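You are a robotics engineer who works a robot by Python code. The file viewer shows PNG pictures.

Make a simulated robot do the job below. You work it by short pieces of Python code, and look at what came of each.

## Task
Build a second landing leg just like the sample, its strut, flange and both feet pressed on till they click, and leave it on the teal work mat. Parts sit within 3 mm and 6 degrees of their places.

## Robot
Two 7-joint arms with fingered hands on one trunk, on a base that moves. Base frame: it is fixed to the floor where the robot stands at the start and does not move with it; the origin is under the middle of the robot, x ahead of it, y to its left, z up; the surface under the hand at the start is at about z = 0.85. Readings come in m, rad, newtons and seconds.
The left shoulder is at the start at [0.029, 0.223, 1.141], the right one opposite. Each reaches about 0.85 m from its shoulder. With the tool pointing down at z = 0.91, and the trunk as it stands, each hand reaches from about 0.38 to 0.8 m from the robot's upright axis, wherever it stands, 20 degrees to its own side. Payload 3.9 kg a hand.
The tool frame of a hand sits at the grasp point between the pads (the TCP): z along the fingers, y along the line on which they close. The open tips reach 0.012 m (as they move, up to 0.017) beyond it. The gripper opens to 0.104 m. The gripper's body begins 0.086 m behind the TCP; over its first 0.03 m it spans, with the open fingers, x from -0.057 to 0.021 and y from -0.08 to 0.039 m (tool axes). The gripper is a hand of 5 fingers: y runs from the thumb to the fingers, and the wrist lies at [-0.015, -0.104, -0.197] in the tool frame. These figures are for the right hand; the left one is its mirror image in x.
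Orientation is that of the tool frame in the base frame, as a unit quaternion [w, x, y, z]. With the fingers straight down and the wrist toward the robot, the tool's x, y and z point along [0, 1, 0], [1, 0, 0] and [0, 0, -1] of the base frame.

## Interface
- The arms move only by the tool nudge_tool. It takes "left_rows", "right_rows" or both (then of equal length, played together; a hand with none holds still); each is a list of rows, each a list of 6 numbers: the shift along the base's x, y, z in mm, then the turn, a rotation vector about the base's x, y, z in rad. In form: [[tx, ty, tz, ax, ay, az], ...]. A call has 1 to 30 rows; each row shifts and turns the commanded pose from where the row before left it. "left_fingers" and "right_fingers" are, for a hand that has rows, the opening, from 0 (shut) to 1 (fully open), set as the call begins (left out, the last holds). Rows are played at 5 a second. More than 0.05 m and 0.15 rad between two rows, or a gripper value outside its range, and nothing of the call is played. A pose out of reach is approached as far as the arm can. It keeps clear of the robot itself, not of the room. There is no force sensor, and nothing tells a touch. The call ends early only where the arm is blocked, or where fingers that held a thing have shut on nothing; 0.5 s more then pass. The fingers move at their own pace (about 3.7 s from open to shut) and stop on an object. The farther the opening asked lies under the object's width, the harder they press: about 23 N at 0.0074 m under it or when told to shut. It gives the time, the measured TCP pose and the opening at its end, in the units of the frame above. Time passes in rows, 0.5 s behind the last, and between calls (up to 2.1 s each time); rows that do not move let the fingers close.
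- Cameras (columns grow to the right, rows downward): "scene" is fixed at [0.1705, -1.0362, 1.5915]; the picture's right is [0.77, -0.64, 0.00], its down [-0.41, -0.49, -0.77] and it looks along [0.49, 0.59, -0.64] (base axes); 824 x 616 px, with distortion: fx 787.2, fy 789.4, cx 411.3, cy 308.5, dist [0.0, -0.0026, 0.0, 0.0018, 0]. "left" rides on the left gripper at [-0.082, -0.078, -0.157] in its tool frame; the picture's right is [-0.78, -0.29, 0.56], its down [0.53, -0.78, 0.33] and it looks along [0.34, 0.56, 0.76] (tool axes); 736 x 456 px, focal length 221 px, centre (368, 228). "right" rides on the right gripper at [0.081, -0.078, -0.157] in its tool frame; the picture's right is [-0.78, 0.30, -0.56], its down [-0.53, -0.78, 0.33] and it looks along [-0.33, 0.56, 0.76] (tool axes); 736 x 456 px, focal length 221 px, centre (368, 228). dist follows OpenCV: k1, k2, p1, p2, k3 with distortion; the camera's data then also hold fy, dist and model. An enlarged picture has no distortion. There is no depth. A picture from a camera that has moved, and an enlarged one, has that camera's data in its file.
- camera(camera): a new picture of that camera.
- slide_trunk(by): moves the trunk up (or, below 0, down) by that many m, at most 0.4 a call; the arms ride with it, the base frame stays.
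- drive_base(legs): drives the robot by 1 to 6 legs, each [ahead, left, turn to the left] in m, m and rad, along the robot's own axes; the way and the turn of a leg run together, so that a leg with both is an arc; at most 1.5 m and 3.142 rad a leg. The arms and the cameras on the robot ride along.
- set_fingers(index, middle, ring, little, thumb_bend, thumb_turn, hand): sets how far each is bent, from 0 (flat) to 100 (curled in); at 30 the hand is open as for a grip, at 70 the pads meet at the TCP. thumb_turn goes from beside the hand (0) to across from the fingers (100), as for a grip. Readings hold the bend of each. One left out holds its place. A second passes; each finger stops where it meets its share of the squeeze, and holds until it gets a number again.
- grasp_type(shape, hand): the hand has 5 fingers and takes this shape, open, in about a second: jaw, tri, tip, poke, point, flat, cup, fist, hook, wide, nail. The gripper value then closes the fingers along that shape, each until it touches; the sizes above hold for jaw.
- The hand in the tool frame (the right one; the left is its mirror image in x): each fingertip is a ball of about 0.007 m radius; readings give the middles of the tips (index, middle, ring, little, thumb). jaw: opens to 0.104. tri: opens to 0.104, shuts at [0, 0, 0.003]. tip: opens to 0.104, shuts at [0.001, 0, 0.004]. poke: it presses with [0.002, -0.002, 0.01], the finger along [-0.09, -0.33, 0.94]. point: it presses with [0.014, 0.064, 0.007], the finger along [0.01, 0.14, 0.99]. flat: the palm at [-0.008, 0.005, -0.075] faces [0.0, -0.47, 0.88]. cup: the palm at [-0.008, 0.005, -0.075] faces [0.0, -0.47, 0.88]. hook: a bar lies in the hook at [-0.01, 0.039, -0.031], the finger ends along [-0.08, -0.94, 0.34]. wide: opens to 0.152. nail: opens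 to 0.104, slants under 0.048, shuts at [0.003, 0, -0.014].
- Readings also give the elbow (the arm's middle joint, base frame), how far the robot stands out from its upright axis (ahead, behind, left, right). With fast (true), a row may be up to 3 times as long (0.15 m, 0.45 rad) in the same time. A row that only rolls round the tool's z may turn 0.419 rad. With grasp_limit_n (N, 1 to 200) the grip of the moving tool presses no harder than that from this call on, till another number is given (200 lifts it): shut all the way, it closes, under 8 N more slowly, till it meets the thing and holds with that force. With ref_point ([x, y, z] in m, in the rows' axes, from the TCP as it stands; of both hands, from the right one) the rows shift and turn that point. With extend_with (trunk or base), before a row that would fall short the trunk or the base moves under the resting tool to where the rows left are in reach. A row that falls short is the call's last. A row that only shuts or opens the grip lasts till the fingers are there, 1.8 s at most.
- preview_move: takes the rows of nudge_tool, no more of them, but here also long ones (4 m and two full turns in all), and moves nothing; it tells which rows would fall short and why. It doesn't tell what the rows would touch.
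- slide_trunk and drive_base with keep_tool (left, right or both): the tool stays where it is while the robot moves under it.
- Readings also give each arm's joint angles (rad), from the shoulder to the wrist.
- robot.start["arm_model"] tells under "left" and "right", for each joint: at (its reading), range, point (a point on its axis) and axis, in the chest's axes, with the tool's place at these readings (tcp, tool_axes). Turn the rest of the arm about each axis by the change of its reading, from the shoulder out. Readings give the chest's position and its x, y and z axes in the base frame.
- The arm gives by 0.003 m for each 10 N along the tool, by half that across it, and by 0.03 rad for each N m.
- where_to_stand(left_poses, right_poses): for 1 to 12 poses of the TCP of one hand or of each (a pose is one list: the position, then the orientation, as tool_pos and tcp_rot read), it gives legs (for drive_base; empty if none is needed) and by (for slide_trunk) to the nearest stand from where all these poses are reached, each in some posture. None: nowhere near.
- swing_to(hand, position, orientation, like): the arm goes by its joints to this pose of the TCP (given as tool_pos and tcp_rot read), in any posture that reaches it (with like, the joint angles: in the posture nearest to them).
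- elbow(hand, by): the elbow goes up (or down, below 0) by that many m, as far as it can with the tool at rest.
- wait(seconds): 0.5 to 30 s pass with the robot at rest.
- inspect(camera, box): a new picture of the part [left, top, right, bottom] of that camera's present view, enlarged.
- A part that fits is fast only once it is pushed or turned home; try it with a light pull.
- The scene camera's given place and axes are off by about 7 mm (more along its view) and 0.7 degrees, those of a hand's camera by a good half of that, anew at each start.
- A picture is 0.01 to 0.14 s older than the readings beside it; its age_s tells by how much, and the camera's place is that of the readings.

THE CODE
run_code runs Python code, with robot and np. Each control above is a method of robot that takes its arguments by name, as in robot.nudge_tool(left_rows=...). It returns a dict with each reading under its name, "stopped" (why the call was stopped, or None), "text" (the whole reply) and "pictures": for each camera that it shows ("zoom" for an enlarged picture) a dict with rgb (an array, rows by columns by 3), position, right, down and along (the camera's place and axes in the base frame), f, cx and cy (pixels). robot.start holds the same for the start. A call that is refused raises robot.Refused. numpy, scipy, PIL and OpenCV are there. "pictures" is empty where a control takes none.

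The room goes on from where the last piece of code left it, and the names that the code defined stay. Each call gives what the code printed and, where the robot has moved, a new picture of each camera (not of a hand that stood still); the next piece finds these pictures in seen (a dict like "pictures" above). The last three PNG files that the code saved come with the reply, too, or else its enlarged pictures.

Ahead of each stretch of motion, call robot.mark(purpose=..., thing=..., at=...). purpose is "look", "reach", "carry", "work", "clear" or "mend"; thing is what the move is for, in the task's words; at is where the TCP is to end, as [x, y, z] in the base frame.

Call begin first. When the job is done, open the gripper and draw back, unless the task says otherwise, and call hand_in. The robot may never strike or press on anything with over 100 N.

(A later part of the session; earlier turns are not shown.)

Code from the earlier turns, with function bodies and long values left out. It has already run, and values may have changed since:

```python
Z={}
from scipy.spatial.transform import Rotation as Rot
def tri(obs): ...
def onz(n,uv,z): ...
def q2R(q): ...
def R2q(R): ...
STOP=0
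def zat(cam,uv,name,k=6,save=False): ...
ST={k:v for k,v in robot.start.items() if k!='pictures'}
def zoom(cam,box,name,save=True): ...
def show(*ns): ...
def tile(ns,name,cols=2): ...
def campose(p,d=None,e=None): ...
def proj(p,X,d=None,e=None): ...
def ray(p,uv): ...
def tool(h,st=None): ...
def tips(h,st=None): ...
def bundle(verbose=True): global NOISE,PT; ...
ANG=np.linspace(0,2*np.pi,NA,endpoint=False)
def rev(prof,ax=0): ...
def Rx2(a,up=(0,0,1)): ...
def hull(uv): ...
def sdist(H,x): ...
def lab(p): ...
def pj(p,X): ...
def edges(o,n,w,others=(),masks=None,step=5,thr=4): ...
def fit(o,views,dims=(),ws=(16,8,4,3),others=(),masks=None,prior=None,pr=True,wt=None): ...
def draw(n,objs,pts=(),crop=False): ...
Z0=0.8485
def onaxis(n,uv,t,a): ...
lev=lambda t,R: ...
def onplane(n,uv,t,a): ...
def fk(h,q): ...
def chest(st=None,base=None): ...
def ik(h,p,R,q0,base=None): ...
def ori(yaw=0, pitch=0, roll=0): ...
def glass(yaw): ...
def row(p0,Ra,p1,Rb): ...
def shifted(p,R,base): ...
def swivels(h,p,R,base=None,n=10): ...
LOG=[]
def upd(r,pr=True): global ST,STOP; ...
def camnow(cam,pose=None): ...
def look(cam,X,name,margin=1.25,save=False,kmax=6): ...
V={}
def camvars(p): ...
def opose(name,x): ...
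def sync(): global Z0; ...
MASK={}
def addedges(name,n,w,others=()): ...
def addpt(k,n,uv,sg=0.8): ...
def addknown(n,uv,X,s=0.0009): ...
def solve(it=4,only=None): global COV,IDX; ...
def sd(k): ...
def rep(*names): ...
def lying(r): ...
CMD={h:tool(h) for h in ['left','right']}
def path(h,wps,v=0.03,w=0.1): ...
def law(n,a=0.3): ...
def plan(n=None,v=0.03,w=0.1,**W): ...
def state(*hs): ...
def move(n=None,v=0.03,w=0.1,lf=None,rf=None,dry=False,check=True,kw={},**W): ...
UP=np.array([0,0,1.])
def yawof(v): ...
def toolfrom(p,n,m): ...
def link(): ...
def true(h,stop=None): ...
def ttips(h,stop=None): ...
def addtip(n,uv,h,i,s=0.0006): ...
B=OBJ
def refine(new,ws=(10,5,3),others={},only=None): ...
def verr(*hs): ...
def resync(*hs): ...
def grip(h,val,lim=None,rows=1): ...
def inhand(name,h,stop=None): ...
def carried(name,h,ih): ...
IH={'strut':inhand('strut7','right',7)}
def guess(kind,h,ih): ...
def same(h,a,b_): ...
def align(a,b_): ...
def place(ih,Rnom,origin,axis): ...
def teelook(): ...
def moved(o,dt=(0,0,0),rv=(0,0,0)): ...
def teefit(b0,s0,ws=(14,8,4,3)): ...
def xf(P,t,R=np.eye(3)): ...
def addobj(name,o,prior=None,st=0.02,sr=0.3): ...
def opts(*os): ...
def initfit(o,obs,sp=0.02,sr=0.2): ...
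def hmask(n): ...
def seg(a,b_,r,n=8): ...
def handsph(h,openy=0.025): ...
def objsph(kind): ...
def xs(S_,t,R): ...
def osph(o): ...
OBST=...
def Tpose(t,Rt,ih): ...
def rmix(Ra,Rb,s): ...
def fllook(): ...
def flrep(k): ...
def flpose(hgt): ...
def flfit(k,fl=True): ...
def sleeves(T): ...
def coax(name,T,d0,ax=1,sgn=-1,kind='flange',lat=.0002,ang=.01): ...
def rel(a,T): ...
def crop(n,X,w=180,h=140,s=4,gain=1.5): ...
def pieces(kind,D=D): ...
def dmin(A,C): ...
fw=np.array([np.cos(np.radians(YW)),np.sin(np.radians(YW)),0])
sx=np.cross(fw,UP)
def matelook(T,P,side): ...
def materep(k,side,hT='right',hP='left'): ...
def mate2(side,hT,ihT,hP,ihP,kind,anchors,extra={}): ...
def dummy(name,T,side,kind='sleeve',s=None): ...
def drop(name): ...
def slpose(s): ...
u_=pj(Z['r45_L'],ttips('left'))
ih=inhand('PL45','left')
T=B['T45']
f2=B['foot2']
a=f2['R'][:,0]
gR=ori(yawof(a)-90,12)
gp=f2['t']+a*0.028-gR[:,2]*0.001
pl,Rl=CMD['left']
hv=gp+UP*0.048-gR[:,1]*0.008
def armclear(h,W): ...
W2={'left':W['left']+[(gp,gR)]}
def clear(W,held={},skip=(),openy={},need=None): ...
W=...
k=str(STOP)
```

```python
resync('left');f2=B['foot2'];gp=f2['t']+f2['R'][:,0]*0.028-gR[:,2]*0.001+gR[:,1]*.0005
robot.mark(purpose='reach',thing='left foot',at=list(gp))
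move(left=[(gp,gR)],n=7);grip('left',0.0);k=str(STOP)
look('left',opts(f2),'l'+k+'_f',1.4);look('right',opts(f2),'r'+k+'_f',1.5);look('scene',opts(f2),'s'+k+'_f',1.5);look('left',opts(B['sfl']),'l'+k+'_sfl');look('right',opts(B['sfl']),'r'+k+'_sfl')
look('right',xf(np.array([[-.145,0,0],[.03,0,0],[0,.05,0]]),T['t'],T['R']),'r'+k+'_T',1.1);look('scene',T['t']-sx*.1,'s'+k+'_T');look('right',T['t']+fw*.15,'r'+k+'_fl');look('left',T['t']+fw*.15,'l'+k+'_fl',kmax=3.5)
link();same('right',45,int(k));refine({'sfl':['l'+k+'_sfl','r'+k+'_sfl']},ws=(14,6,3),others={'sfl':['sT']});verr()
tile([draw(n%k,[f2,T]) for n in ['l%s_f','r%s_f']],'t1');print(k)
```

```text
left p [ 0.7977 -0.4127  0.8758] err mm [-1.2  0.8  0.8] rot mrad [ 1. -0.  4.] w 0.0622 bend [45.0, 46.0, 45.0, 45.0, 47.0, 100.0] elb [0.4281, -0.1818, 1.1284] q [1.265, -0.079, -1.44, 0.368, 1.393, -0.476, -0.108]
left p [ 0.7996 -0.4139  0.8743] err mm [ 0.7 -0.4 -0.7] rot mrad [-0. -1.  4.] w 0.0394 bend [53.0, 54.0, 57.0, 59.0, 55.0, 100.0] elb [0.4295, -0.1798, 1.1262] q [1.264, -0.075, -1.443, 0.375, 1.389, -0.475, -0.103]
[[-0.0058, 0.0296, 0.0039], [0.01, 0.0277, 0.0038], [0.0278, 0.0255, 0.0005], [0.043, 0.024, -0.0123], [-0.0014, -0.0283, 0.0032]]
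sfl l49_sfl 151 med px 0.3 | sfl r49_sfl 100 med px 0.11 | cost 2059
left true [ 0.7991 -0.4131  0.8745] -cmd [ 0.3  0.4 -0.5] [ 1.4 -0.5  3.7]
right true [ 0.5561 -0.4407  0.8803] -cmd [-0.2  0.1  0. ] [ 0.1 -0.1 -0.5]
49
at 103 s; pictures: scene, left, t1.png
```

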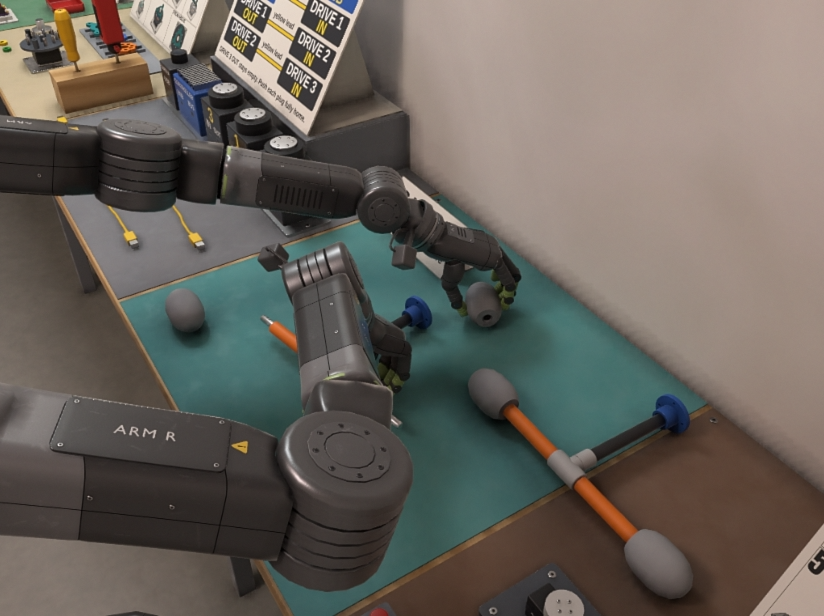

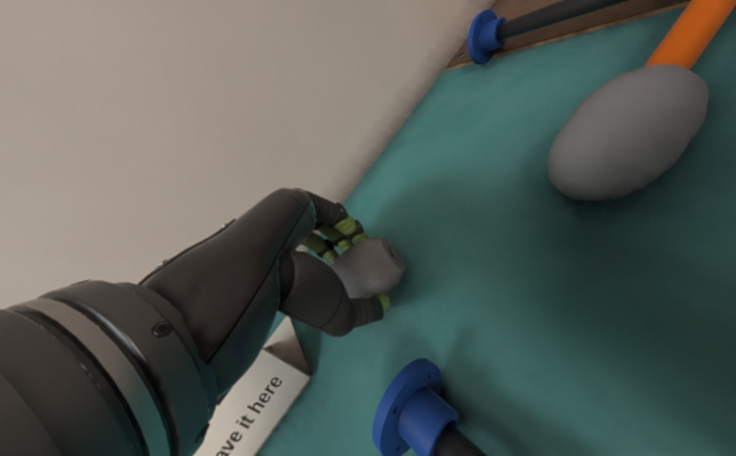

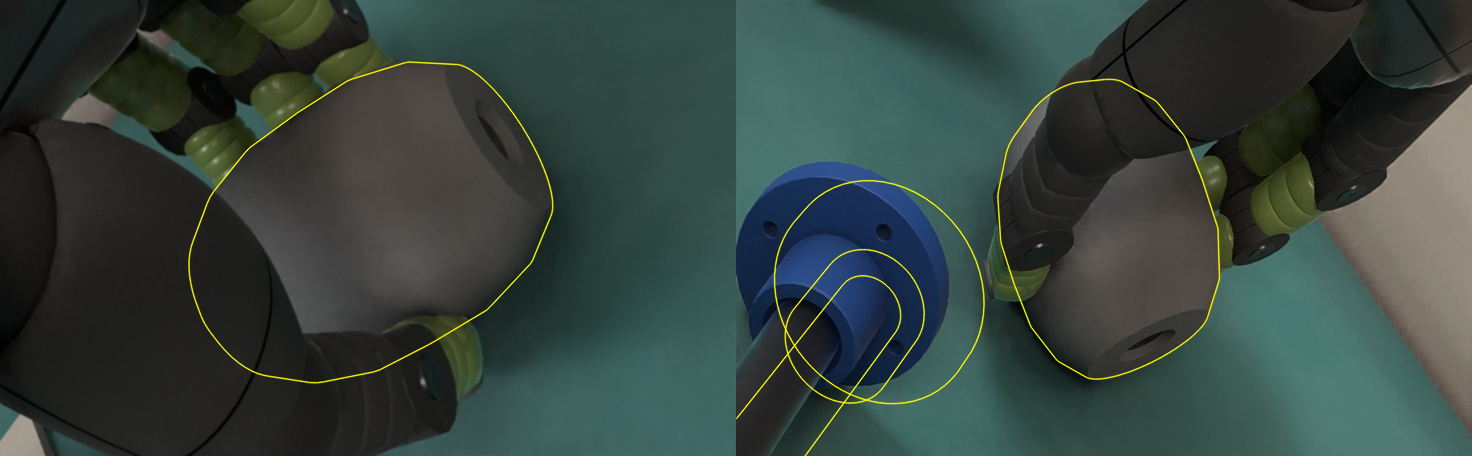

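```python
for s_ in LOG[-5:]: print(s_['right_fingertips'],s_['right_gripper_width'],s_['right_bend'])
addobj('F49',f2);IH['fL']=inhand('F49','left');print(IH['fL'][0],IH['fL'][1][:,0])
addobj('T49',moved(T,(-.003,0,-.001),(0,0,.05)));addobj('P49',moved(B['P45'],(0,0,0),(0,0,.05)));look('right',opts(B['P45']),'r49_m',1.3)
for n in ['r49_T','r49_m']: MASK[n]=hmask(n)
addobj('PL49',dict(kind='sleeve',t=B['T49']['t']-B['T49']['R'][:,0]*.07,R=Rx2(-B['T49']['R'][:,0])))
tile([draw(n,[B['T49'],B['P49'],B['PL49']]) for n in ['r49_T','l49_fl']],'t1')
```

```text
[[0.0056, 0.0117, 0.0031], [-0.0116, 0.0096, 0.0028], [-0.0273, 0.0075, -0.0009], [-0.0441, 0.009, -0.0134], [0.0002, -0.0155, 0.002]] 0.0106 [67.0, 68.0, 70.0, 70.0, 63.0, 100.0]
[[0.0056, 0.0117, 0.0031], [-0.0116, 0.0096, 0.0028], [-0.0272, 0.0085, -0.0006], [-0.0441, 0.009, -0.0134], [0.0007, -0.0162, 0.003]] 0.0108 [68.0, 68.0, 70.0, 70.0, 63.0, 100.0]
[[0.0056, 0.0117, 0.0031], [-0.0116, 0.0096, 0.0028], [-0.0272, 0.0085, -0.0006], [-0.0441, 0.009, -0.0134], [0.0007, -0.0162, 0.003]] 0.0108 [68.0, 68.0, 70.0, 70.0, 63.0, 100.0]
[[0.0046, 0.0102, 0.0031], [-0.0112, 0.0101, 0.0042], [-0.0287, 0.0089, -0.0007], [-0.0441, 0.009, -0.0134], [-0.0015, -0.0153, 0.0031]] 0.0101 [69.0, 68.0, 70.0, 70.0, 63.0, 100.0]
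[[0.0082, 0.0111, 0.004], [-0.0112, 0.0101, 0.0042], [-0.0287, 0.0089, -0.0007], [-0.0441, 0.009, -0.0134], [0.0008, -0.0161, 0.0026]] 0.0097 [68.0, 68.0, 69.0, 70.0, 63.0, 100.0]
[-0.0285 -0.0004  0.0001] [0.9999 0.0006 0.0152]
at 103 s; pictures: t1.png
```

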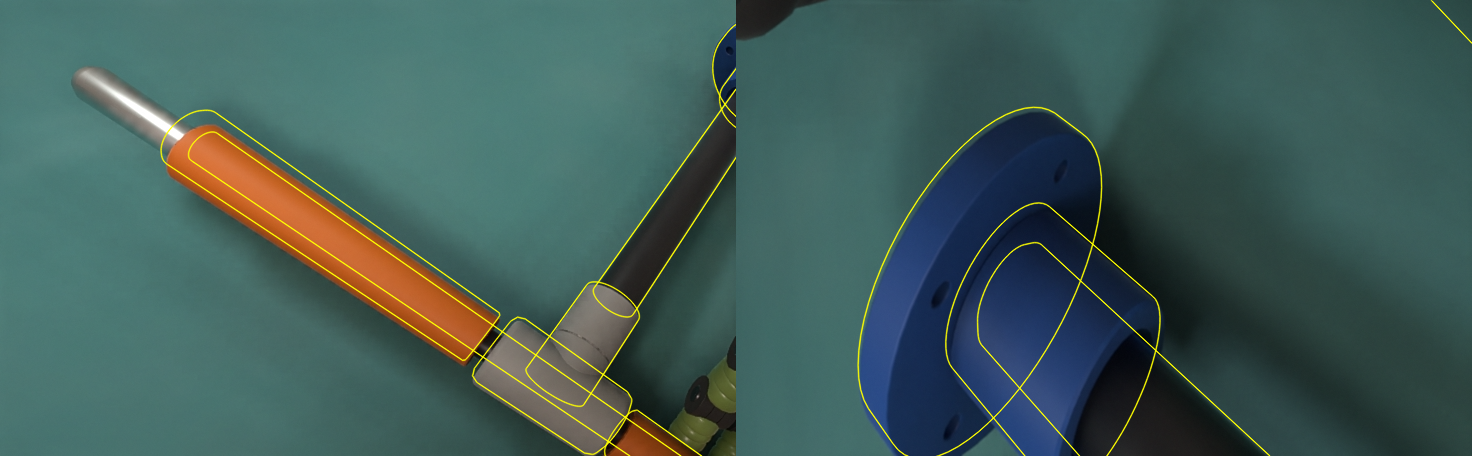

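```python
addobj('T49',moved(B['T49'],(0,0,-.001),(-.02,0,.005)));coax('PL49','T49',-.0705,ax=0,sgn=-1,kind='sleeve',lat=.0007,ang=.004)
u_=pj(Z['s49_T'],B['T49']['t']-sx*.075)[0];MASK['s49_T']=[(u_[0]-10,0,824,613)]
refine({'T49':['r49_T','r49_fl','l49_fl'],'PL49':['r49_T','s49_T'],'P49':['r49_m']},ws=(14,8,4,3),others={'T49':['PL49','P49']})
IH['slR']=materep('49',1,hP='right');print(rel('PL49','T49'));IH['TR']=inhand('T49','right');resync();OBST.pop('foot2')
T=B['T49'];u=T['R'][:,0];YW=2.5;fw=np.array([np.cos(np.radians(YW)),np.sin(np.radians(YW)),0]);sx=np.cross(fw,UP)
A=align(u,sx);piv=T['t']+u*.056;pr,Rr=CMD['right'];dz=Z0+.030-piv[2]
pr1,Rr1=piv+A@(pr-piv)+UP*dz,A@Rr;T1=dict(kind='Tf',t=piv-sx*.056+UP*dz,R=A@T['R']);OBST['T']=np.r_[osph(T1),seg(T1['t']-sx*.03,T1['t']-sx*.106,.009)]
pl1,Rl1=place(IH['fL'],ori(YW,14),T1['t']-sx*(.141+.013),-sx);pl,Rl=CMD['left'];print(dz,pl1)
W={'left':[(pl+[-.01,.012,.045],Rl),(pl+[-.075,.13,.075],rmix(Rl,Rl1,.2)),(pl1+[.07,.018,.05],rmix(Rl,Rl1,.7)),(pl1+[.008,.012,.012],Rl1),(pl1,Rl1)],'right':[(pr1,Rr1)]}
clear(W,{'left':('foot',IH['fL'])},openy={'left':.03,'right':.014});armclear('left',W);move(dry=True,**W)
```

```text
T49 r49_T 164 med px 0.38 | T49 r49_fl 228 med px 0.29 | PL49 r49_T 167 med px 0.06 | PL49 s49_T 78 med px 0.07 | P49 r49_m 100 med px 0.33 | cost 2097
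T [ 0.5472 -0.3856  0.8774] [ 0.1037 -0.9946  0.0007] [ 0.9943  0.1036 -0.0232]
mouth in T frame [24.56  0.16 -0.67] axis [ 0.986 -0.054  0.156]
left true [ 0.7992 -0.4131  0.8745] -cmd [ 0.3  0.4 -0.5] [ 1.4 -0.5  3.7]
right true [ 0.5563 -0.4407  0.8803] -cmd [-0.   0.1  0. ] [ 0.3 -0.1 -0.8]
P in hand [-0.0113 -0.0068 -0.0027] [-0.9706 -0.1488 -0.1894]
(array([-69.93,   0.19,  -0.34]), array([-1.   ,  0.002,  0.   ]))
0.0024537146119848474 [ 0.5428 -0.203   0.8805]
right-T -4@0.00; left_load-mat -1@0.00; left-mat 6@0.00; left_load-T 7@1.00; right-mat 13@0.00; left-foot1 20@1.00; left-T 24@0.00; left-sign 38@0.22; left_load-foot1 40@1.00
forearm clearance, ik err [(54, 0), (88, 0), (106, 0), (113, 0), (122, 0), (134, 0), (136, 0), (122, 0), (117, 0)] [ 0.91  0.81 -1.46  2.16  0.08 -1.47  1.55]
PREVIEW 17 every row is in reach
left fingertips at the last pose, as now bent (base frame): [[0.572, -0.207, 0.884], [0.57, -0.191, 0.884], [0.566, -0.175, 0.888], [0.561, -0.159, 0.899], [0.516, -0.205, 0.871]]
right fingertips at the last pose, as now bent (base frame): [[0.566, -0.43, 0.877], [0.567, -0.449, 0.876], [0.569, -0.466, 0.88], [0.572, -0.482, 0.891], [0.541, -0.441, 0.883]]
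at 103 s; pictures: scene
```

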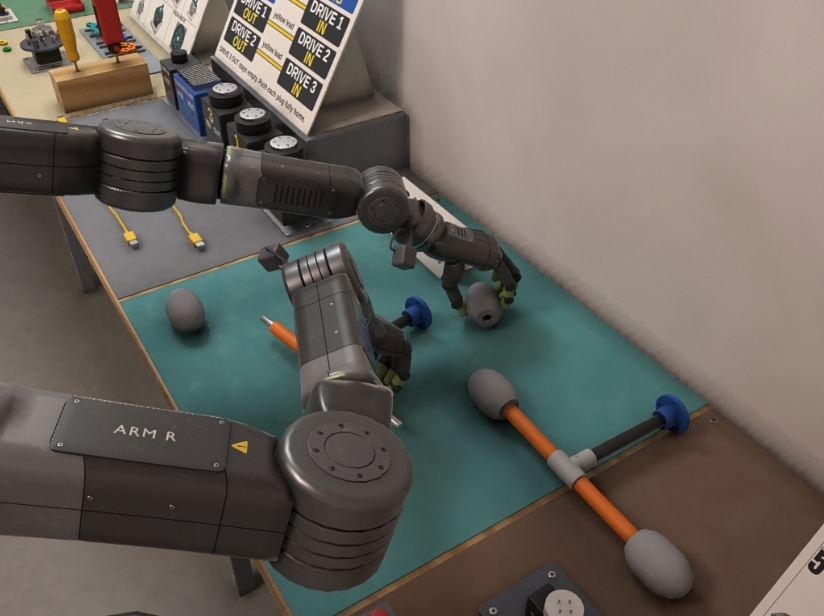

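```python
drop('P49')
robot.mark(purpose='carry',thing='left foot to the left end of the cross bar',at=list(pl1))
move(**W);print(ST['left_fingertips'],ST['right_fingertips'])
def footlook(side,hT,ihT,hF,ihF):
    k=str(STOP);T=guess('Tf',hT,ihT);P=guess('foot',hF,ihF);tip=T['t']+T['R'][:,0]*side*0.141
    for c in ['left','right','scene']:
        look(c,np.r_[opts(P),[tip-T['R'][:,0]*side*0.06]],c[0]+k+'_m',1.15)
    for c in ['left','right']:
        look(c,xf(np.array([[side*.12,0,0],[-side*.03,0,0],[0,.05,0],[0,-.015,0.01]]),T['t'],T['R']),c[0]+k+'_T',1.15)
        look(c,xf(np.array([[.03,.17,0],[-.03,.17,0],[0,.17,.03],[0,.17,-.03],[0,.07,0]]),T['t'],T['R']),c[0]+k+'_fl',1.2)
    link();solve(2)
    for c in 'lr':
        for e in ['_m','_T','_fl']: MASK[c+k+e]=hmask(c+k+e)
    addobj('T'+k,dict(carried('T25',hT,ihT),kind='Tf'));addobj('P'+k,dict(carried('sl1',hF,ihF),kind='foot'));coax('S'+k,'T'+k,side*.069,ax=0,sgn=side,kind='sleeve',lat=.0007,ang=.004)
    return k
k=footlook(-1,'right',IH['TR'],'left',IH['fL'])
tile([draw(n%k,[B['T'+k],B['P'+k],B['S'+k]]) for n in ['l%s_m','r%s_m','l%s_T','r%s_T']],'t1');print(k)
```

```text
left p [ 0.5434 -0.2031  0.8824] err mm [ 0.6 -0.1  1.9] rot mrad [ 0.  3. -6.] w 0.038 bend [54.0, 54.0, 57.0, 59.0, 55.0, 100.0] elb [0.3512, 0.0958, 1.1056] q [1.063, 0.82, -1.625, 2.162, 0.134, -1.456, 1.653]
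right p [ 0.5579 -0.4386  0.8821] err mm [ 1.6  2.3 -0.6] rot mrad [-1. -2.  1.] w 0.0103 bend [69.0, 69.0, 69.0, 70.0, 63.0, 100.0] elb [0.3391, -0.7332, 1.133] q [1.253, 0.55, -1.541, 1.724, 0.913, -1.197, 1.089]
[[-0.0058, 0.0284, 0.0041], [0.011, 0.029, 0.004], [0.028, 0.025, -0.0003], [0.043, 0.024, -0.0123], [0.001, -0.0283, 0.0025]] [[0.0087, 0.0093, 0.0026], [-0.0107, 0.0111, 0.0026], [-0.028, 0.0088, -0.0002], [-0.0441, 0.009, -0.0134], [0.0008, -0.0161, 0.0026]]
50
at 108 s; pictures: scene, right, left, t1.png
```

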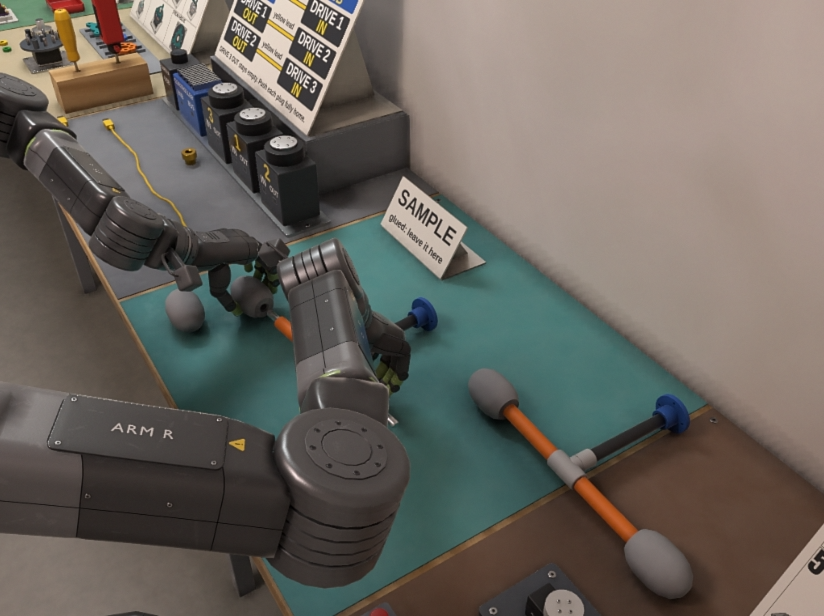

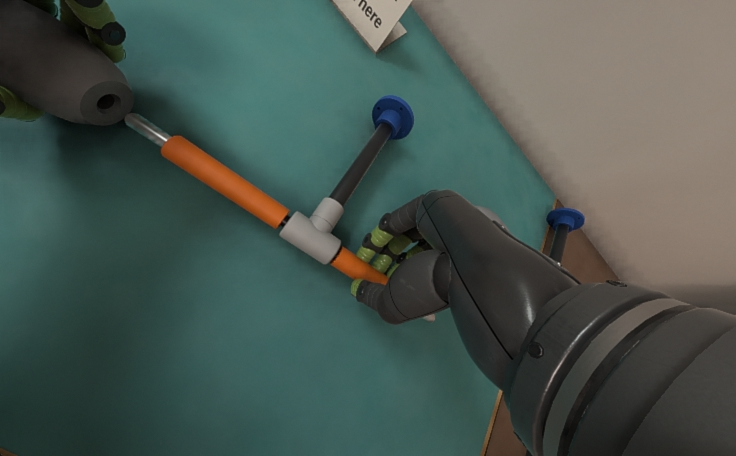

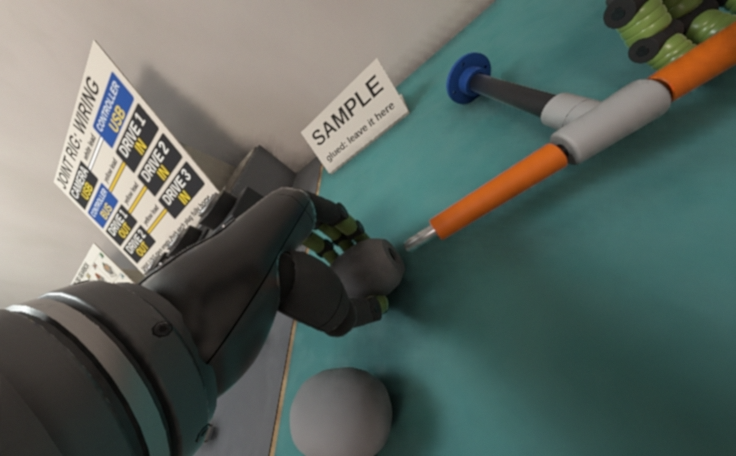

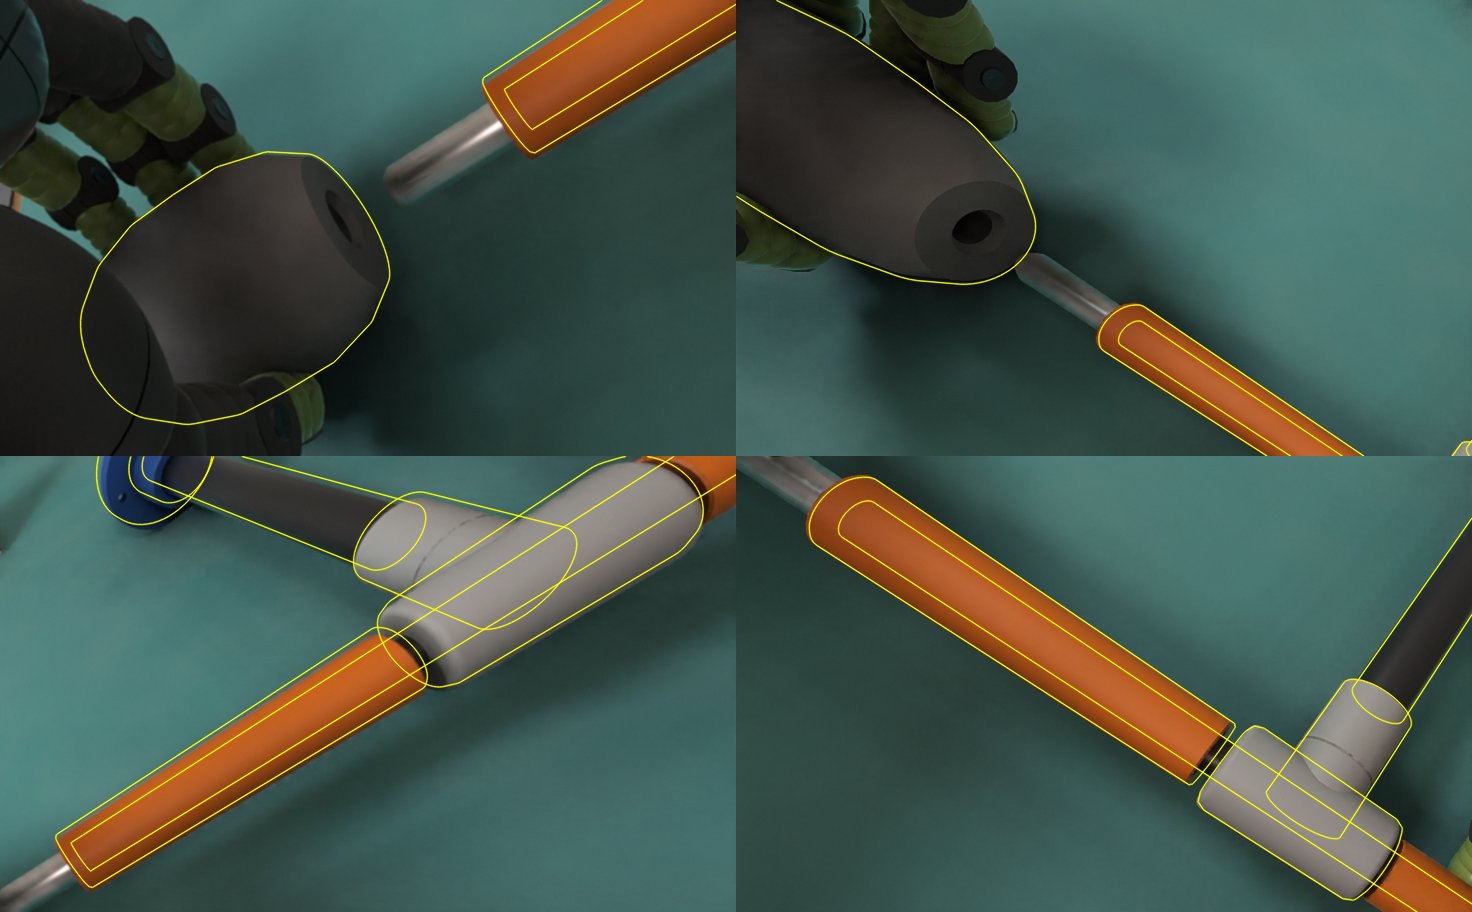

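```python
def automask(n,X,slack=0.0):
    p=Z[n];o,Rc=campose(p);out=[];dX=np.linalg.norm(X-o)
    for h in ['left','right']:
        t,R=true(h,p['stop']);S_=xs(handsph(h,abs(p['st'][h+'_fingertips'][4][1])),t,R)
        if p['cam']=='scene': S_=np.r_[S_,seg(p['st'][h+'_elbow'],S_[0,:3],.05,10)]
        elif p['cam']==h: S_=S_[-3:]
        for s in S_:
            v=s[:3]-o;d=np.linalg.norm(v)
            if d>dX+slack or d<s[3]*1.3 or v@Rc[:,2]<s[3]*1.2: continue
            E=Rx2(v);out.append(pj(p,s[:3]+s[3]*1.1*(np.outer(np.cos(ANG[::6]),E[:,1])+np.outer(np.sin(ANG[::6]),E[:,2]))))
    return out
def footfit(k,side,hF,ws=(10,6,4,3),pic=False):
    for c in 'lrs': MASK[c+k+'_m']=MASK.get(c+k+'_m',[])[:3 if c!='s' else 0]+automask(c+k+'_m',B['P'+k]['t']+B['P'+k]['R'][:,0]*.03,0.012)
    for w in ws:
        dummy('dO','T'+k,-side)
        new={'T'+k:[c+k+e for c in 'lr' for e in['_T','_fl']],'S'+k:['l'+k+'_T','r'+k+'_T','s'+k+'_m'],'P'+k:[c+k+'_m' for c in 'lrs']};oth={'T'+k:['S'+k,'dO','P'+k],'S'+k:['P'+k],'P'+k:['S'+k]}
        if w==ws[-1]: refine(new,(w,),oth)
        else:
            for a in new:
                for n in new[a]: addedges(a,n,w,oth[a])
            solve(3,only=[q for q in V if (q[0]=='o' and q[1] in new) or (q[0]=='n' and q[2]==int(k))])
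    ih=materep(k,side,hP=hF);print('sleeve',rel('S'+k,'T'+k))
    if pic: tile([draw(n%k,[B['T'+k],B['P'+k],B['S'+k]]) for n in ['l%s_m','r%s_m']],'t1')
    return ih
IH['fL']=footfit('50',-1,'left');IH['TR']=inhand('T50','right')
```

```text
T50 l50_T 221 med px 0.46 | T50 l50_fl 286 med px 0.41 | T50 r50_T 165 med px 0.27 | T50 r50_fl 222 med px 0.44 | S50 l50_T 184 med px 0.24 | S50 r50_T 213 med px 0.33 | P50 l50_m 92 med px 0.39 | P50 r50_m 68 med px 0.32 | P50 s50_m 76 med px 0.31 | cost 2178
T [ 0.5513 -0.3829  0.8789] [ 0.0401 -0.9992  0.0015] [ 0.9987  0.0401 -0.0327]
mouth in T frame [-153.04   -0.78    1.44] axis [-1.    -0.002  0.016]
left true [ 0.543  -0.2023  0.8817] -cmd [0.2 0.7 1.2] [ 0.3  4.2 -5.7]
right true [ 0.5572 -0.4389  0.8824] -cmd [ 0.9  2.  -0.4] [ 0.4 -2.5  0.2]
P in hand [-0.0277 -0.0001  0.0012] [1.     0.     0.0003]
sleeve (array([-69.73,  -0.06,  -0.21]), array([-1.   , -0.   ,  0.001]))
at 108 s; pictures: none, as the robot has not moved
```

```python
resync();T=B['T50'];u=T['R'][:,0];Rn=CMD['left'][1]
def fpose(s): return place(IH['fL'],Rn,T['t']-u*s,-u)
clear({'left':[fpose(.095)]},openy={'left':.03,'right':.014},skip=['T'])
robot.mark(purpose='work',thing='left foot pressed on till it clicks',at=list(fpose(.11)[0]))
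move(left=[fpose(.145),fpose(.138),fpose(.111)],n=8);print(ST['left_fingertips'],ST['right_fingertips'])
k=footlook(-1,'right',IH['TR'],'left',IH['fL']);ih=footfit(k,-1,'left',ws=(14,8,4,3),pic=True)
```

```text
left-mat 10@1.00; left-foot1 20@0.00; left-right 34@1.00
left p [ 0.5462 -0.244   0.8786] err mm [ 0.7  0.3 -1.2] rot mrad [ 3. -2.  3.] w 0.038 bend [54.0, 54.0, 56.0, 59.0, 55.0, 100.0] elb [0.3694, 0.0662, 1.092] q [1.065, 0.688, -1.627, 2.101, 0.136, -1.517, 1.679]
[[-0.0058, 0.0284, 0.0041], [0.0109, 0.0277, 0.0038], [0.028, 0.025, -0.0003], [0.043, 0.024, -0.0123], [0.0004, -0.0278, 0.0033]] [[0.0073, 0.0112, 0.0028], [-0.0094, 0.0099, 0.0032], [-0.0276, 0.0092, -0.0003], [-0.0441, 0.009, -0.0134], [0.0007, -0.0158, 0.0026]]
T51 l51_T 148 med px 0.43 | T51 l51_fl 252 med px 0.21 | T51 r51_T 162 med px 0.26 | T51 r51_fl 225 med px 0.43 | S51 l51_T 165 med px 0.15 | S51 r51_T 173 med px 0.36 | P51 l51_m 113 med px 0.59 | P51 r51_m 141 med px 0.36 | P51 s51_m 36 med px 0.16 | cost 2270
T [ 0.5515 -0.3841  0.8783] [ 0.0433 -0.999   0.0107] [ 0.9986  0.0429 -0.0295]
mouth in T frame [-111.98    0.52    0.12] axis [-1.    -0.014  0.002]
left true [ 0.5455 -0.2443  0.8781] -cmd [-0.  -0.1 -1.7] [ 2.4 -2.5  2.5]
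right true [ 0.5573 -0.4391  0.8823] -cmd [ 0.1 -0.2 -0.1] [-0.3 -0.3  0.5]
P in hand [-0.028   0.0002  0.0009] [ 0.9999 -0.0163  0.0059]
sleeve (array([-68.16,  -0.13,  -0.33]), array([-1.   , -0.   ,  0.001]))
at 110 s; pictures: scene, left, t1.png
```

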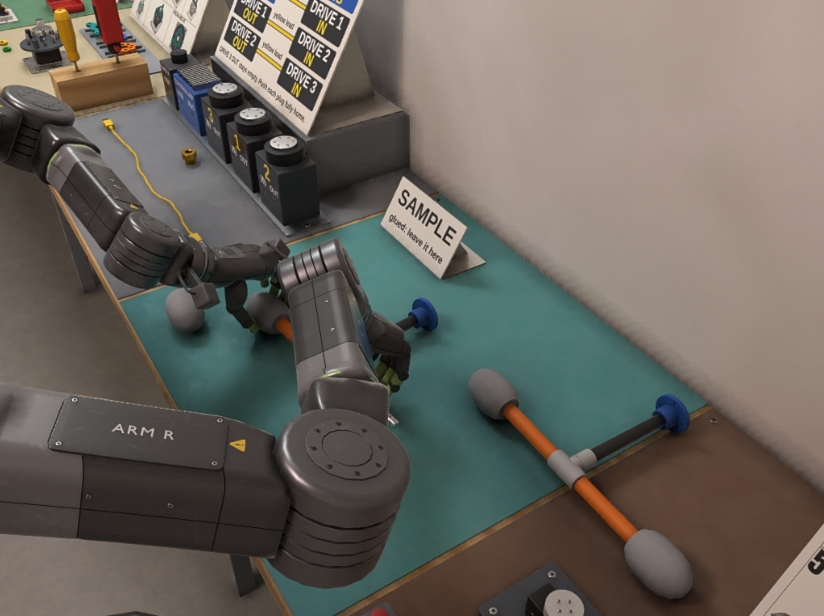

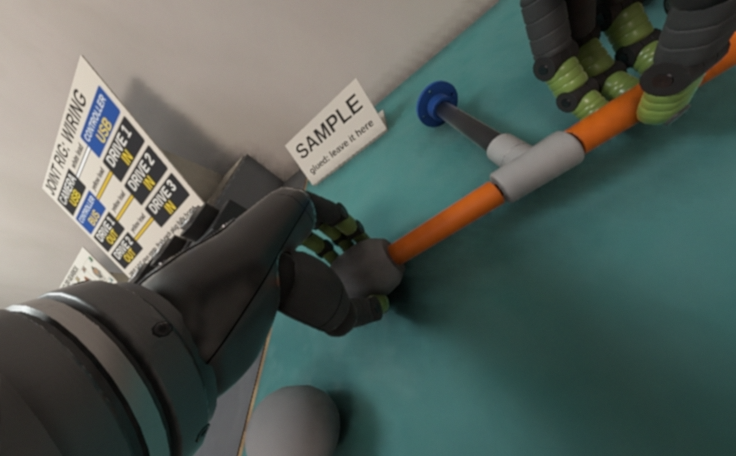

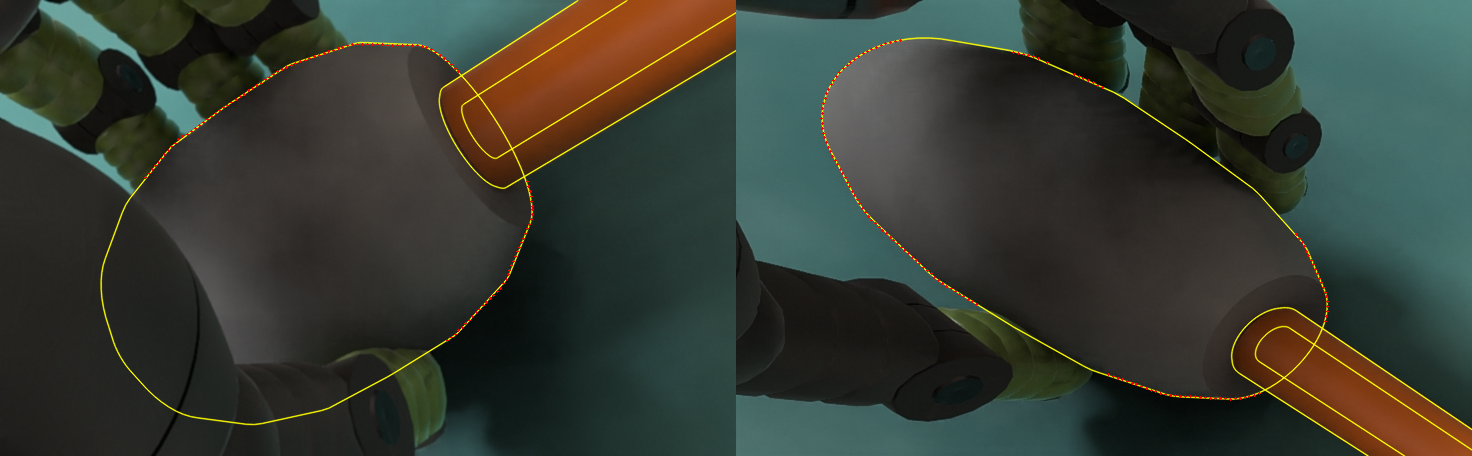

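```python
IH['fL']=ih;IH['TR']=inhand('T51','right');pl,Rl=CMD['left']
move(left=[(pl+u*0.0105+UP*.001,Rl)],n=5);state('right');print(ST['left_fingertips'],ST['right_fingertips'])
k=footlook(-1,'right',IH['TR'],'left',IH['fL']);ih=footfit(k,-1,'left',ws=(16,8,4,3),pic=True)
```

```text
left p [ 0.5449 -0.2509  0.8811] err mm [-1.   3.9  0.3] rot mrad [ 4. -1.  6.] w 0.038 bend [54.0, 54.0, 56.0, 59.0, 58.0, 100.0] elb [0.3759, 0.0532, 1.0925] q [1.065, 0.663, -1.618, 2.093, 0.143, -1.538, 1.674]
right p [ 0.5566 -0.4405  0.8815] err mm [-0.6 -1.6 -0.9] rot mrad [-4.  0. -1.] w 0.0102 bend [69.0, 69.0, 70.0, 70.0, 63.0, 100.0] elb [0.3391, -0.7332, 1.133] q [1.255, 0.553, -1.541, 1.724, 0.913, -1.199, 1.087]
[[-0.0058, 0.0284, 0.0041], [0.0109, 0.0277, 0.0038], [0.028, 0.025, -0.0003], [0.043, 0.024, -0.0123], [0.0017, -0.029, 0.0025]] [[0.0073, 0.0112, 0.0028], [-0.0115, 0.0102, 0.0025], [-0.0276, 0.0092, -0.0003], [-0.0441, 0.009, -0.0134], [0.0001, -0.0165, 0.0029]]
T52 l52_T 123 med px 0.36 | T52 l52_fl 259 med px 0.21 | T52 r52_T 150 med px 0.23 | T52 r52_fl 220 med px 0.39 | S52 l52_T 171 med px 0.15 | S52 r52_T 178 med px 0.31 | P52 l52_m 111 med px 0.59 | P52 r52_m 122 med px 0.41 | P52 s52_m 29 med px 0.15 | cost 2359
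T [ 0.5517 -0.3886  0.8787] [ 0.0445 -0.999  -0.0015] [ 0.9985  0.0445 -0.0317]
mouth in T frame [-110.58   -0.01    0.12] axis [-1.     0.004 -0.009]
left true [ 0.5457 -0.2512  0.88  ] -cmd [-0.3  3.6 -0.9] [ 4.8 -1.   5.2]
right true [ 0.5575 -0.4412  0.882 ] -cmd [ 0.3 -2.3 -0.3] [-4.1 -0.5 -2.4]
P in hand [-0.027  -0.0004  0.0008] [0.9999 0.0019 0.0119]
sleeve (array([-66.96,  -0.11,  -0.45]), array([-1., -0., -0.]))
at 112 s; pictures: scene, left, t1.png
```

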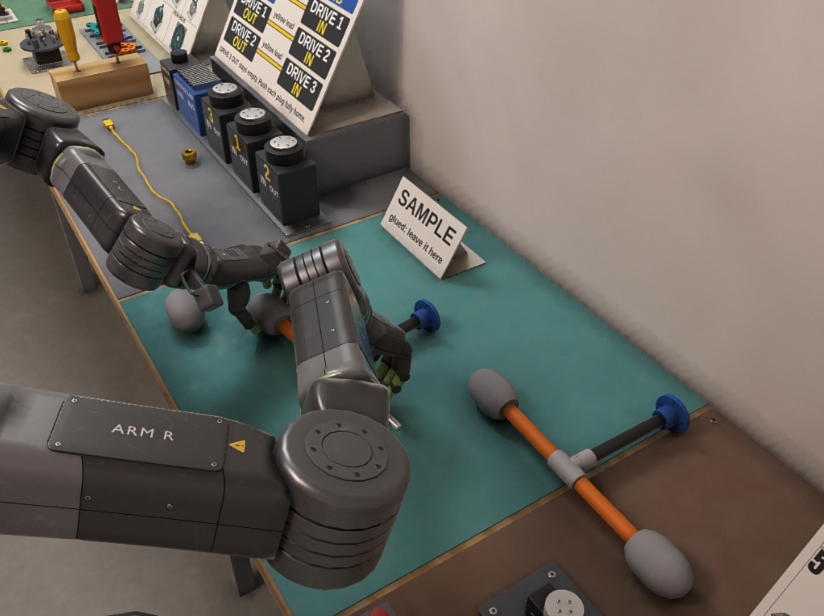

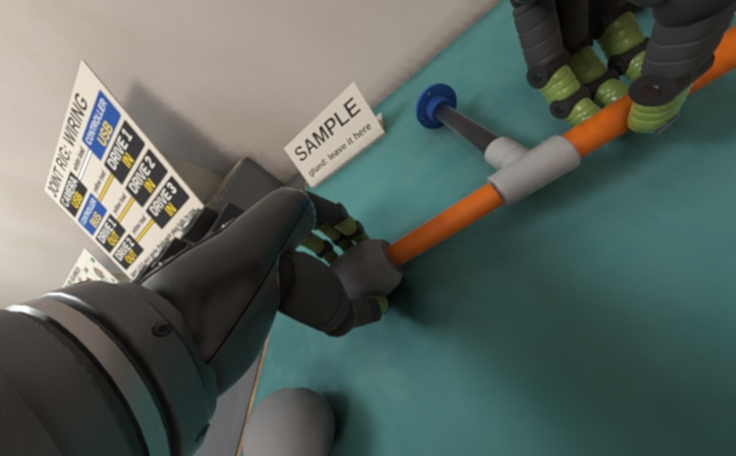

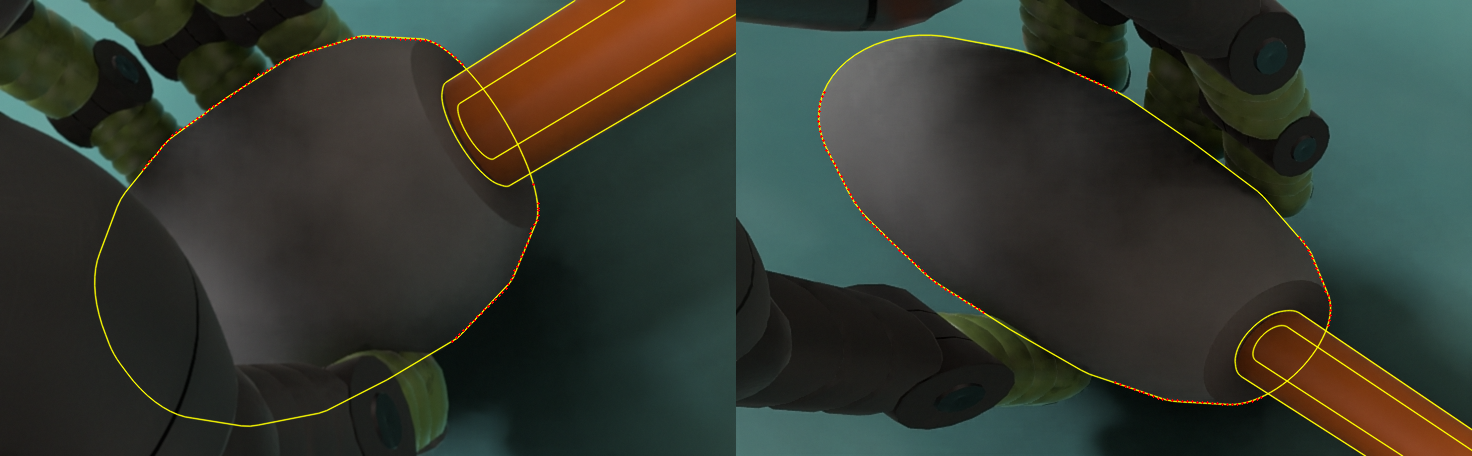

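```python
T=B['T52'];u=T['R'][:,0];pl,Rl=CMD['left'];pr,Rr=CMD['right']
piv=T['t']-u*.143;A=Rot.from_rotvec(T['R'][:,1]*0.052).as_matrix();print(A@u);dz=Z0+.0255-piv[2]
pl0=pl-u*.0085
def low(p,R): return piv+A@(p-piv)+UP*dz,A@R
print(low(pl0,Rl)[0],low(pr,Rr)[0])
robot.mark(purpose='carry',thing='leg rested on the mat',at=list(low(pr,Rr)[0]))
move(left=[(pl0,Rl),low(pl0,Rl)],right=[(pr-UP*.002,Rr),low(pr,Rr)],n=6)
robot.mark(purpose='clear',thing='left foot and right sleeve',at=list(low(pr,Rr)[0]+UP*.04))
upd(robot.nudge_tool(left_rows=[[0]*6],right_rows=[[0]*6],left_fingers=0.58,right_fingers=0.24));state()
k=footlook(-1,'right',inhand('T52','right',52),'left',IH['fL']);ih=footfit(k,-1,'left',ws=(20,10,5,3),pic=False)
tile([draw(n%k,[B['T'+k],B['P'+k],B['S'+k]]) for n in ['l%s_T','r%s_T']],'t1');print(k)
```

```text
[ 0.0428 -0.9977 -0.0535]
[ 0.5456 -0.2464  0.8772] [ 0.5568 -0.4388  0.8687]
left p [ 0.5466 -0.2451  0.8774] err mm [1.  1.3 0.2] rot mrad [-8. -7. -1.] w 0.0375 bend [54.0, 54.0, 57.0, 59.0, 55.0, 100.0] elb [0.3787, 0.0573, 1.0891] q [1.066, 0.658, -1.628, 2.086, 0.138, -1.555, 1.646]
right p [ 0.5578 -0.4395  0.8699] err mm [ 1.  -0.7  1.2] rot mrad [-3.  4. -2.] w 0.0102 bend [69.0, 69.0, 70.0, 70.0, 63.0, 100.0] elb [0.333, -0.734, 1.1216] q [1.218, 0.565, -1.531, 1.707, 0.916, -1.134, 1.075]
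left p [ 0.5466 -0.2465  0.8785] err mm [ 1.  -0.1  1.3] rot mrad [-1.  1. -1.] w 0.0608 bend [46.0, 47.0, 47.0, 47.0, 47.0, 100.0] elb [0.3787, 0.0573, 1.0891] q [1.07, 0.656, -1.627, 2.086, 0.148, -1.559, 1.641]
right p [ 0.5576 -0.4396  0.8698] err mm [ 0.8 -0.8  1.1] rot mrad [-2.  4.  1.] w 0.0247 bend [60.0, 60.0, 60.0, 61.0, 60.0, 100.0] elb [0.333, -0.734, 1.1216] q [1.218, 0.567, -1.531, 1.709, 0.916, -1.134, 1.075]
T54 l54_T 156 med px 0.22 | T54 l54_fl 220 med px 1.27 | T54 r54_T 165 med px 0.17 | T54 r54_fl 205 med px 0.38 | S54 l54_T 163 med px 0.16 | S54 r54_T 174 med px 0.35 | P54 l54_m 132 med px 0.58 | P54 r54_m 207 med px 0.42 | P54 s54_m 69 med px 0.25 | cost 2494
T [ 0.5497 -0.3836  0.8657] [ 0.0325 -0.9977 -0.0591] [0.9989 0.0304 0.037 ]
mouth in T frame [-110.49   -0.49    0.51] axis [-1.     0.001 -0.002]
left true [ 0.5455 -0.2462  0.878 ] -cmd [-0.1  0.1  0.7] [-1.3 -1.7  2.5]
right true [ 0.5568 -0.4388  0.8696] -cmd [-0.   0.   0.8] [-1.7  6.3 -0.7]
P in hand [-0.0274 -0.0019  0.0035] [ 0.9999  0.011  -0.0049]
sleeve (array([-66.75,  -0.36,  -0.09]), array([-1.   , -0.002,  0.002]))
54
at 115 s; pictures: scene, right, left, t1.png
```

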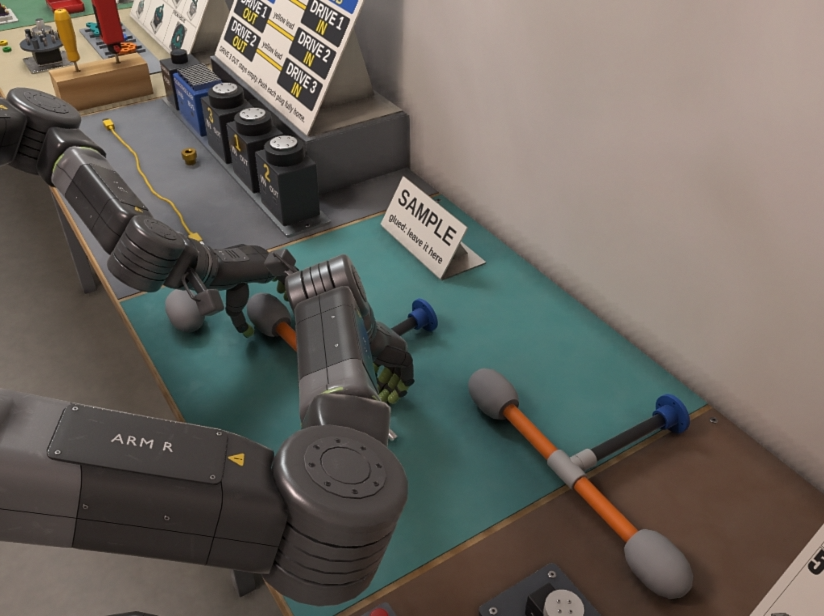

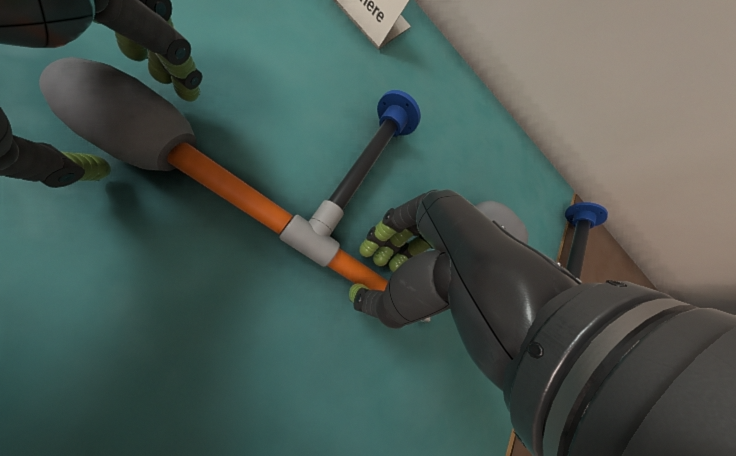

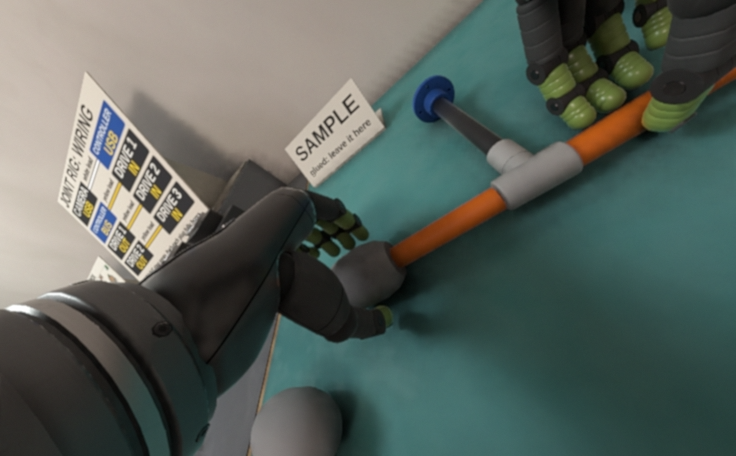

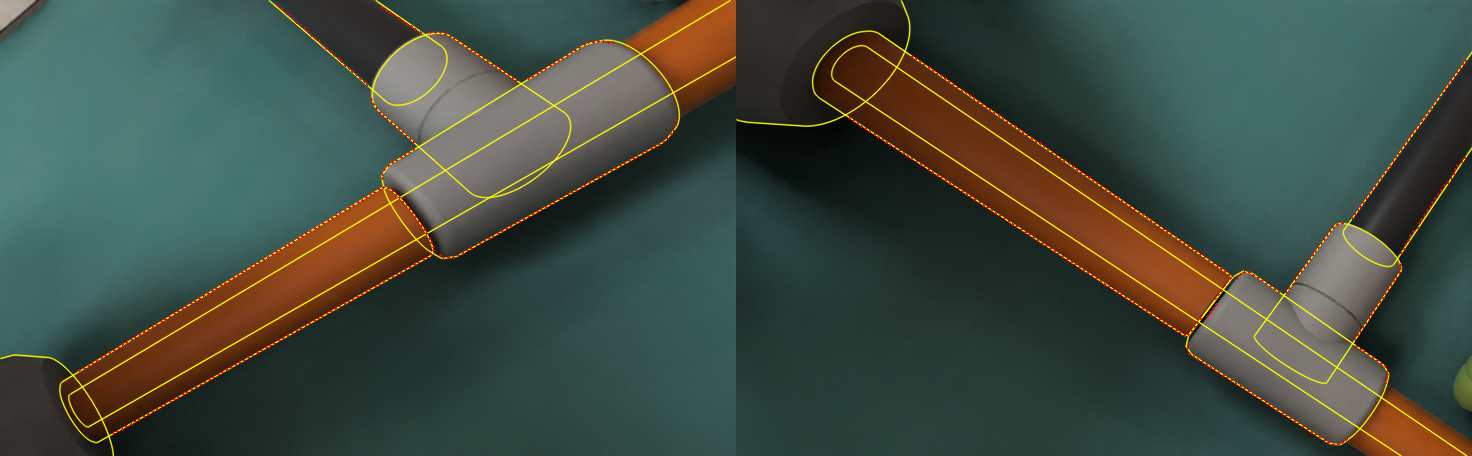

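```python
addobj('T54',moved(B['T54'],(0,0,0),(0,-.012,0)));footfit('54',-1,'left',ws=(10,5,3))
resync();T=B['T54'];u=T['R'][:,0];OBST['T']=np.r_[osph(T),seg(T['t']+u*.106,T['t']-u*.106,.009,20),osph(B['P54'])]
f1=B['foot1'];a=f1['R'][:,0];gR=ori(yawof(a)+90,0);gp=f1['t']+a*0.028-gR[:,2]*0.001;hv=gp+UP*.05;pl,Rl=CMD['left'];pr,Rr=CMD['right'];print(gp,yawof(a)+90)
park=(np.array([.60,-.085,.925]),ori(-55,8))
W={'left':[(pl+[-.006,.025,.04],Rl),(pl+[.02,.10,.05],ori(-25,10)),park],'right':[(pr+[.005,0,.032],Rr),(pr+[-.025,.05,.062],rmix(Rr,gR,.3)),(hv+[.012,-.06,.01],gR),(hv,gR)]}
clear(W,openy={'left':.038,'right':.03})
W2={'left':W['left'],'right':W['right']+[(gp,gR)]};clear(W2,openy={'left':.038,'right':.039});armclear('right',W2)
q,e,el=ik('left',*park,np.array(ST['left_joint angles']));print(el,dmin(np.r_[seg(el,park[0]+park[1]@[.015,-.104,-.197],.045),seg([.125,-.107,1.225],el,.06)],xs(handsph('right'),hv,gR)))
move(dry=True,**W2)
```

```text
T54 l54_T 155 med px 0.22 | T54 l54_fl 269 med px 0.27 | T54 r54_T 164 med px 0.19 | T54 r54_fl 220 med px 0.31 | S54 l54_T 163 med px 0.13 | S54 r54_T 174 med px 0.48 | P54 l54_m 133 med px 0.6 | P54 r54_m 235 med px 0.35 | P54 s54_m 72 med px 0.23 | cost 2459
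T [ 0.5501 -0.3838  0.8649] [ 0.0377 -0.997  -0.0672] [0.9981 0.0343 0.0519]
mouth in T frame [-110.66   -0.14    0.31] axis [-1.     0.002 -0.006]
left true [ 0.5457 -0.2464  0.8777] -cmd [0.2 0.  0.5] [-0.3  0.3  1.1]
right true [ 0.557  -0.4388  0.8699] -cmd [ 0.2 -0.   1.2] [-2.7  4.2  0.5]
P in hand [-0.0274 -0.0019  0.0033] [ 0.9999  0.007  -0.0095]
sleeve (array([-66.86,  -0.13,  -0.25]), array([-1.   ,  0.   ,  0.001]))
[ 0.4566 -0.1555  0.8745] -9.822210633111354
left-right -11@0.72; right-left -11@0.72; right-mat -2@0.00; left-T 2@0.00; left-mat 6@0.00; right-T 10@0.00; right-foot1 21@1.00; left-foot1 35@0.26
left-right -37@0.64; right-left -37@0.64; right-mat -4@0.00; left-T 2@0.00; right-foot1 4@1.00; left-mat 6@0.00; right-T 18@1.00; left-foot1 35@0.26
forearm clearance, ik err [(332, 0), (336, 0), (293, 0), (245, 0), (196, 0), (150, 0), (111, 0), (76, 0), (72, 0)] [ 1.17 -0.32 -1.72  1.43  0.56 -1.7   1.85]
[0.268  0.1699 1.1123] 0.07411265423489723
PREVIEW 15 every row is in reach
left fingertips at the last pose, as now bent (base frame): [[0.616, -0.119, 0.926], [0.63, -0.109, 0.926], [0.643, -0.1, 0.93], [0.657, -0.091, 0.942], [0.578, -0.054, 0.916]]
right fingertips at the last pose, as now bent (base frame): [[0.477, -0.154, 0.869], [0.473, -0.17, 0.869], [0.471, -0.186, 0.872], [0.469, -0.202, 0.886], [0.435, -0.153, 0.87]]
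at 115 s; pictures: scene
```

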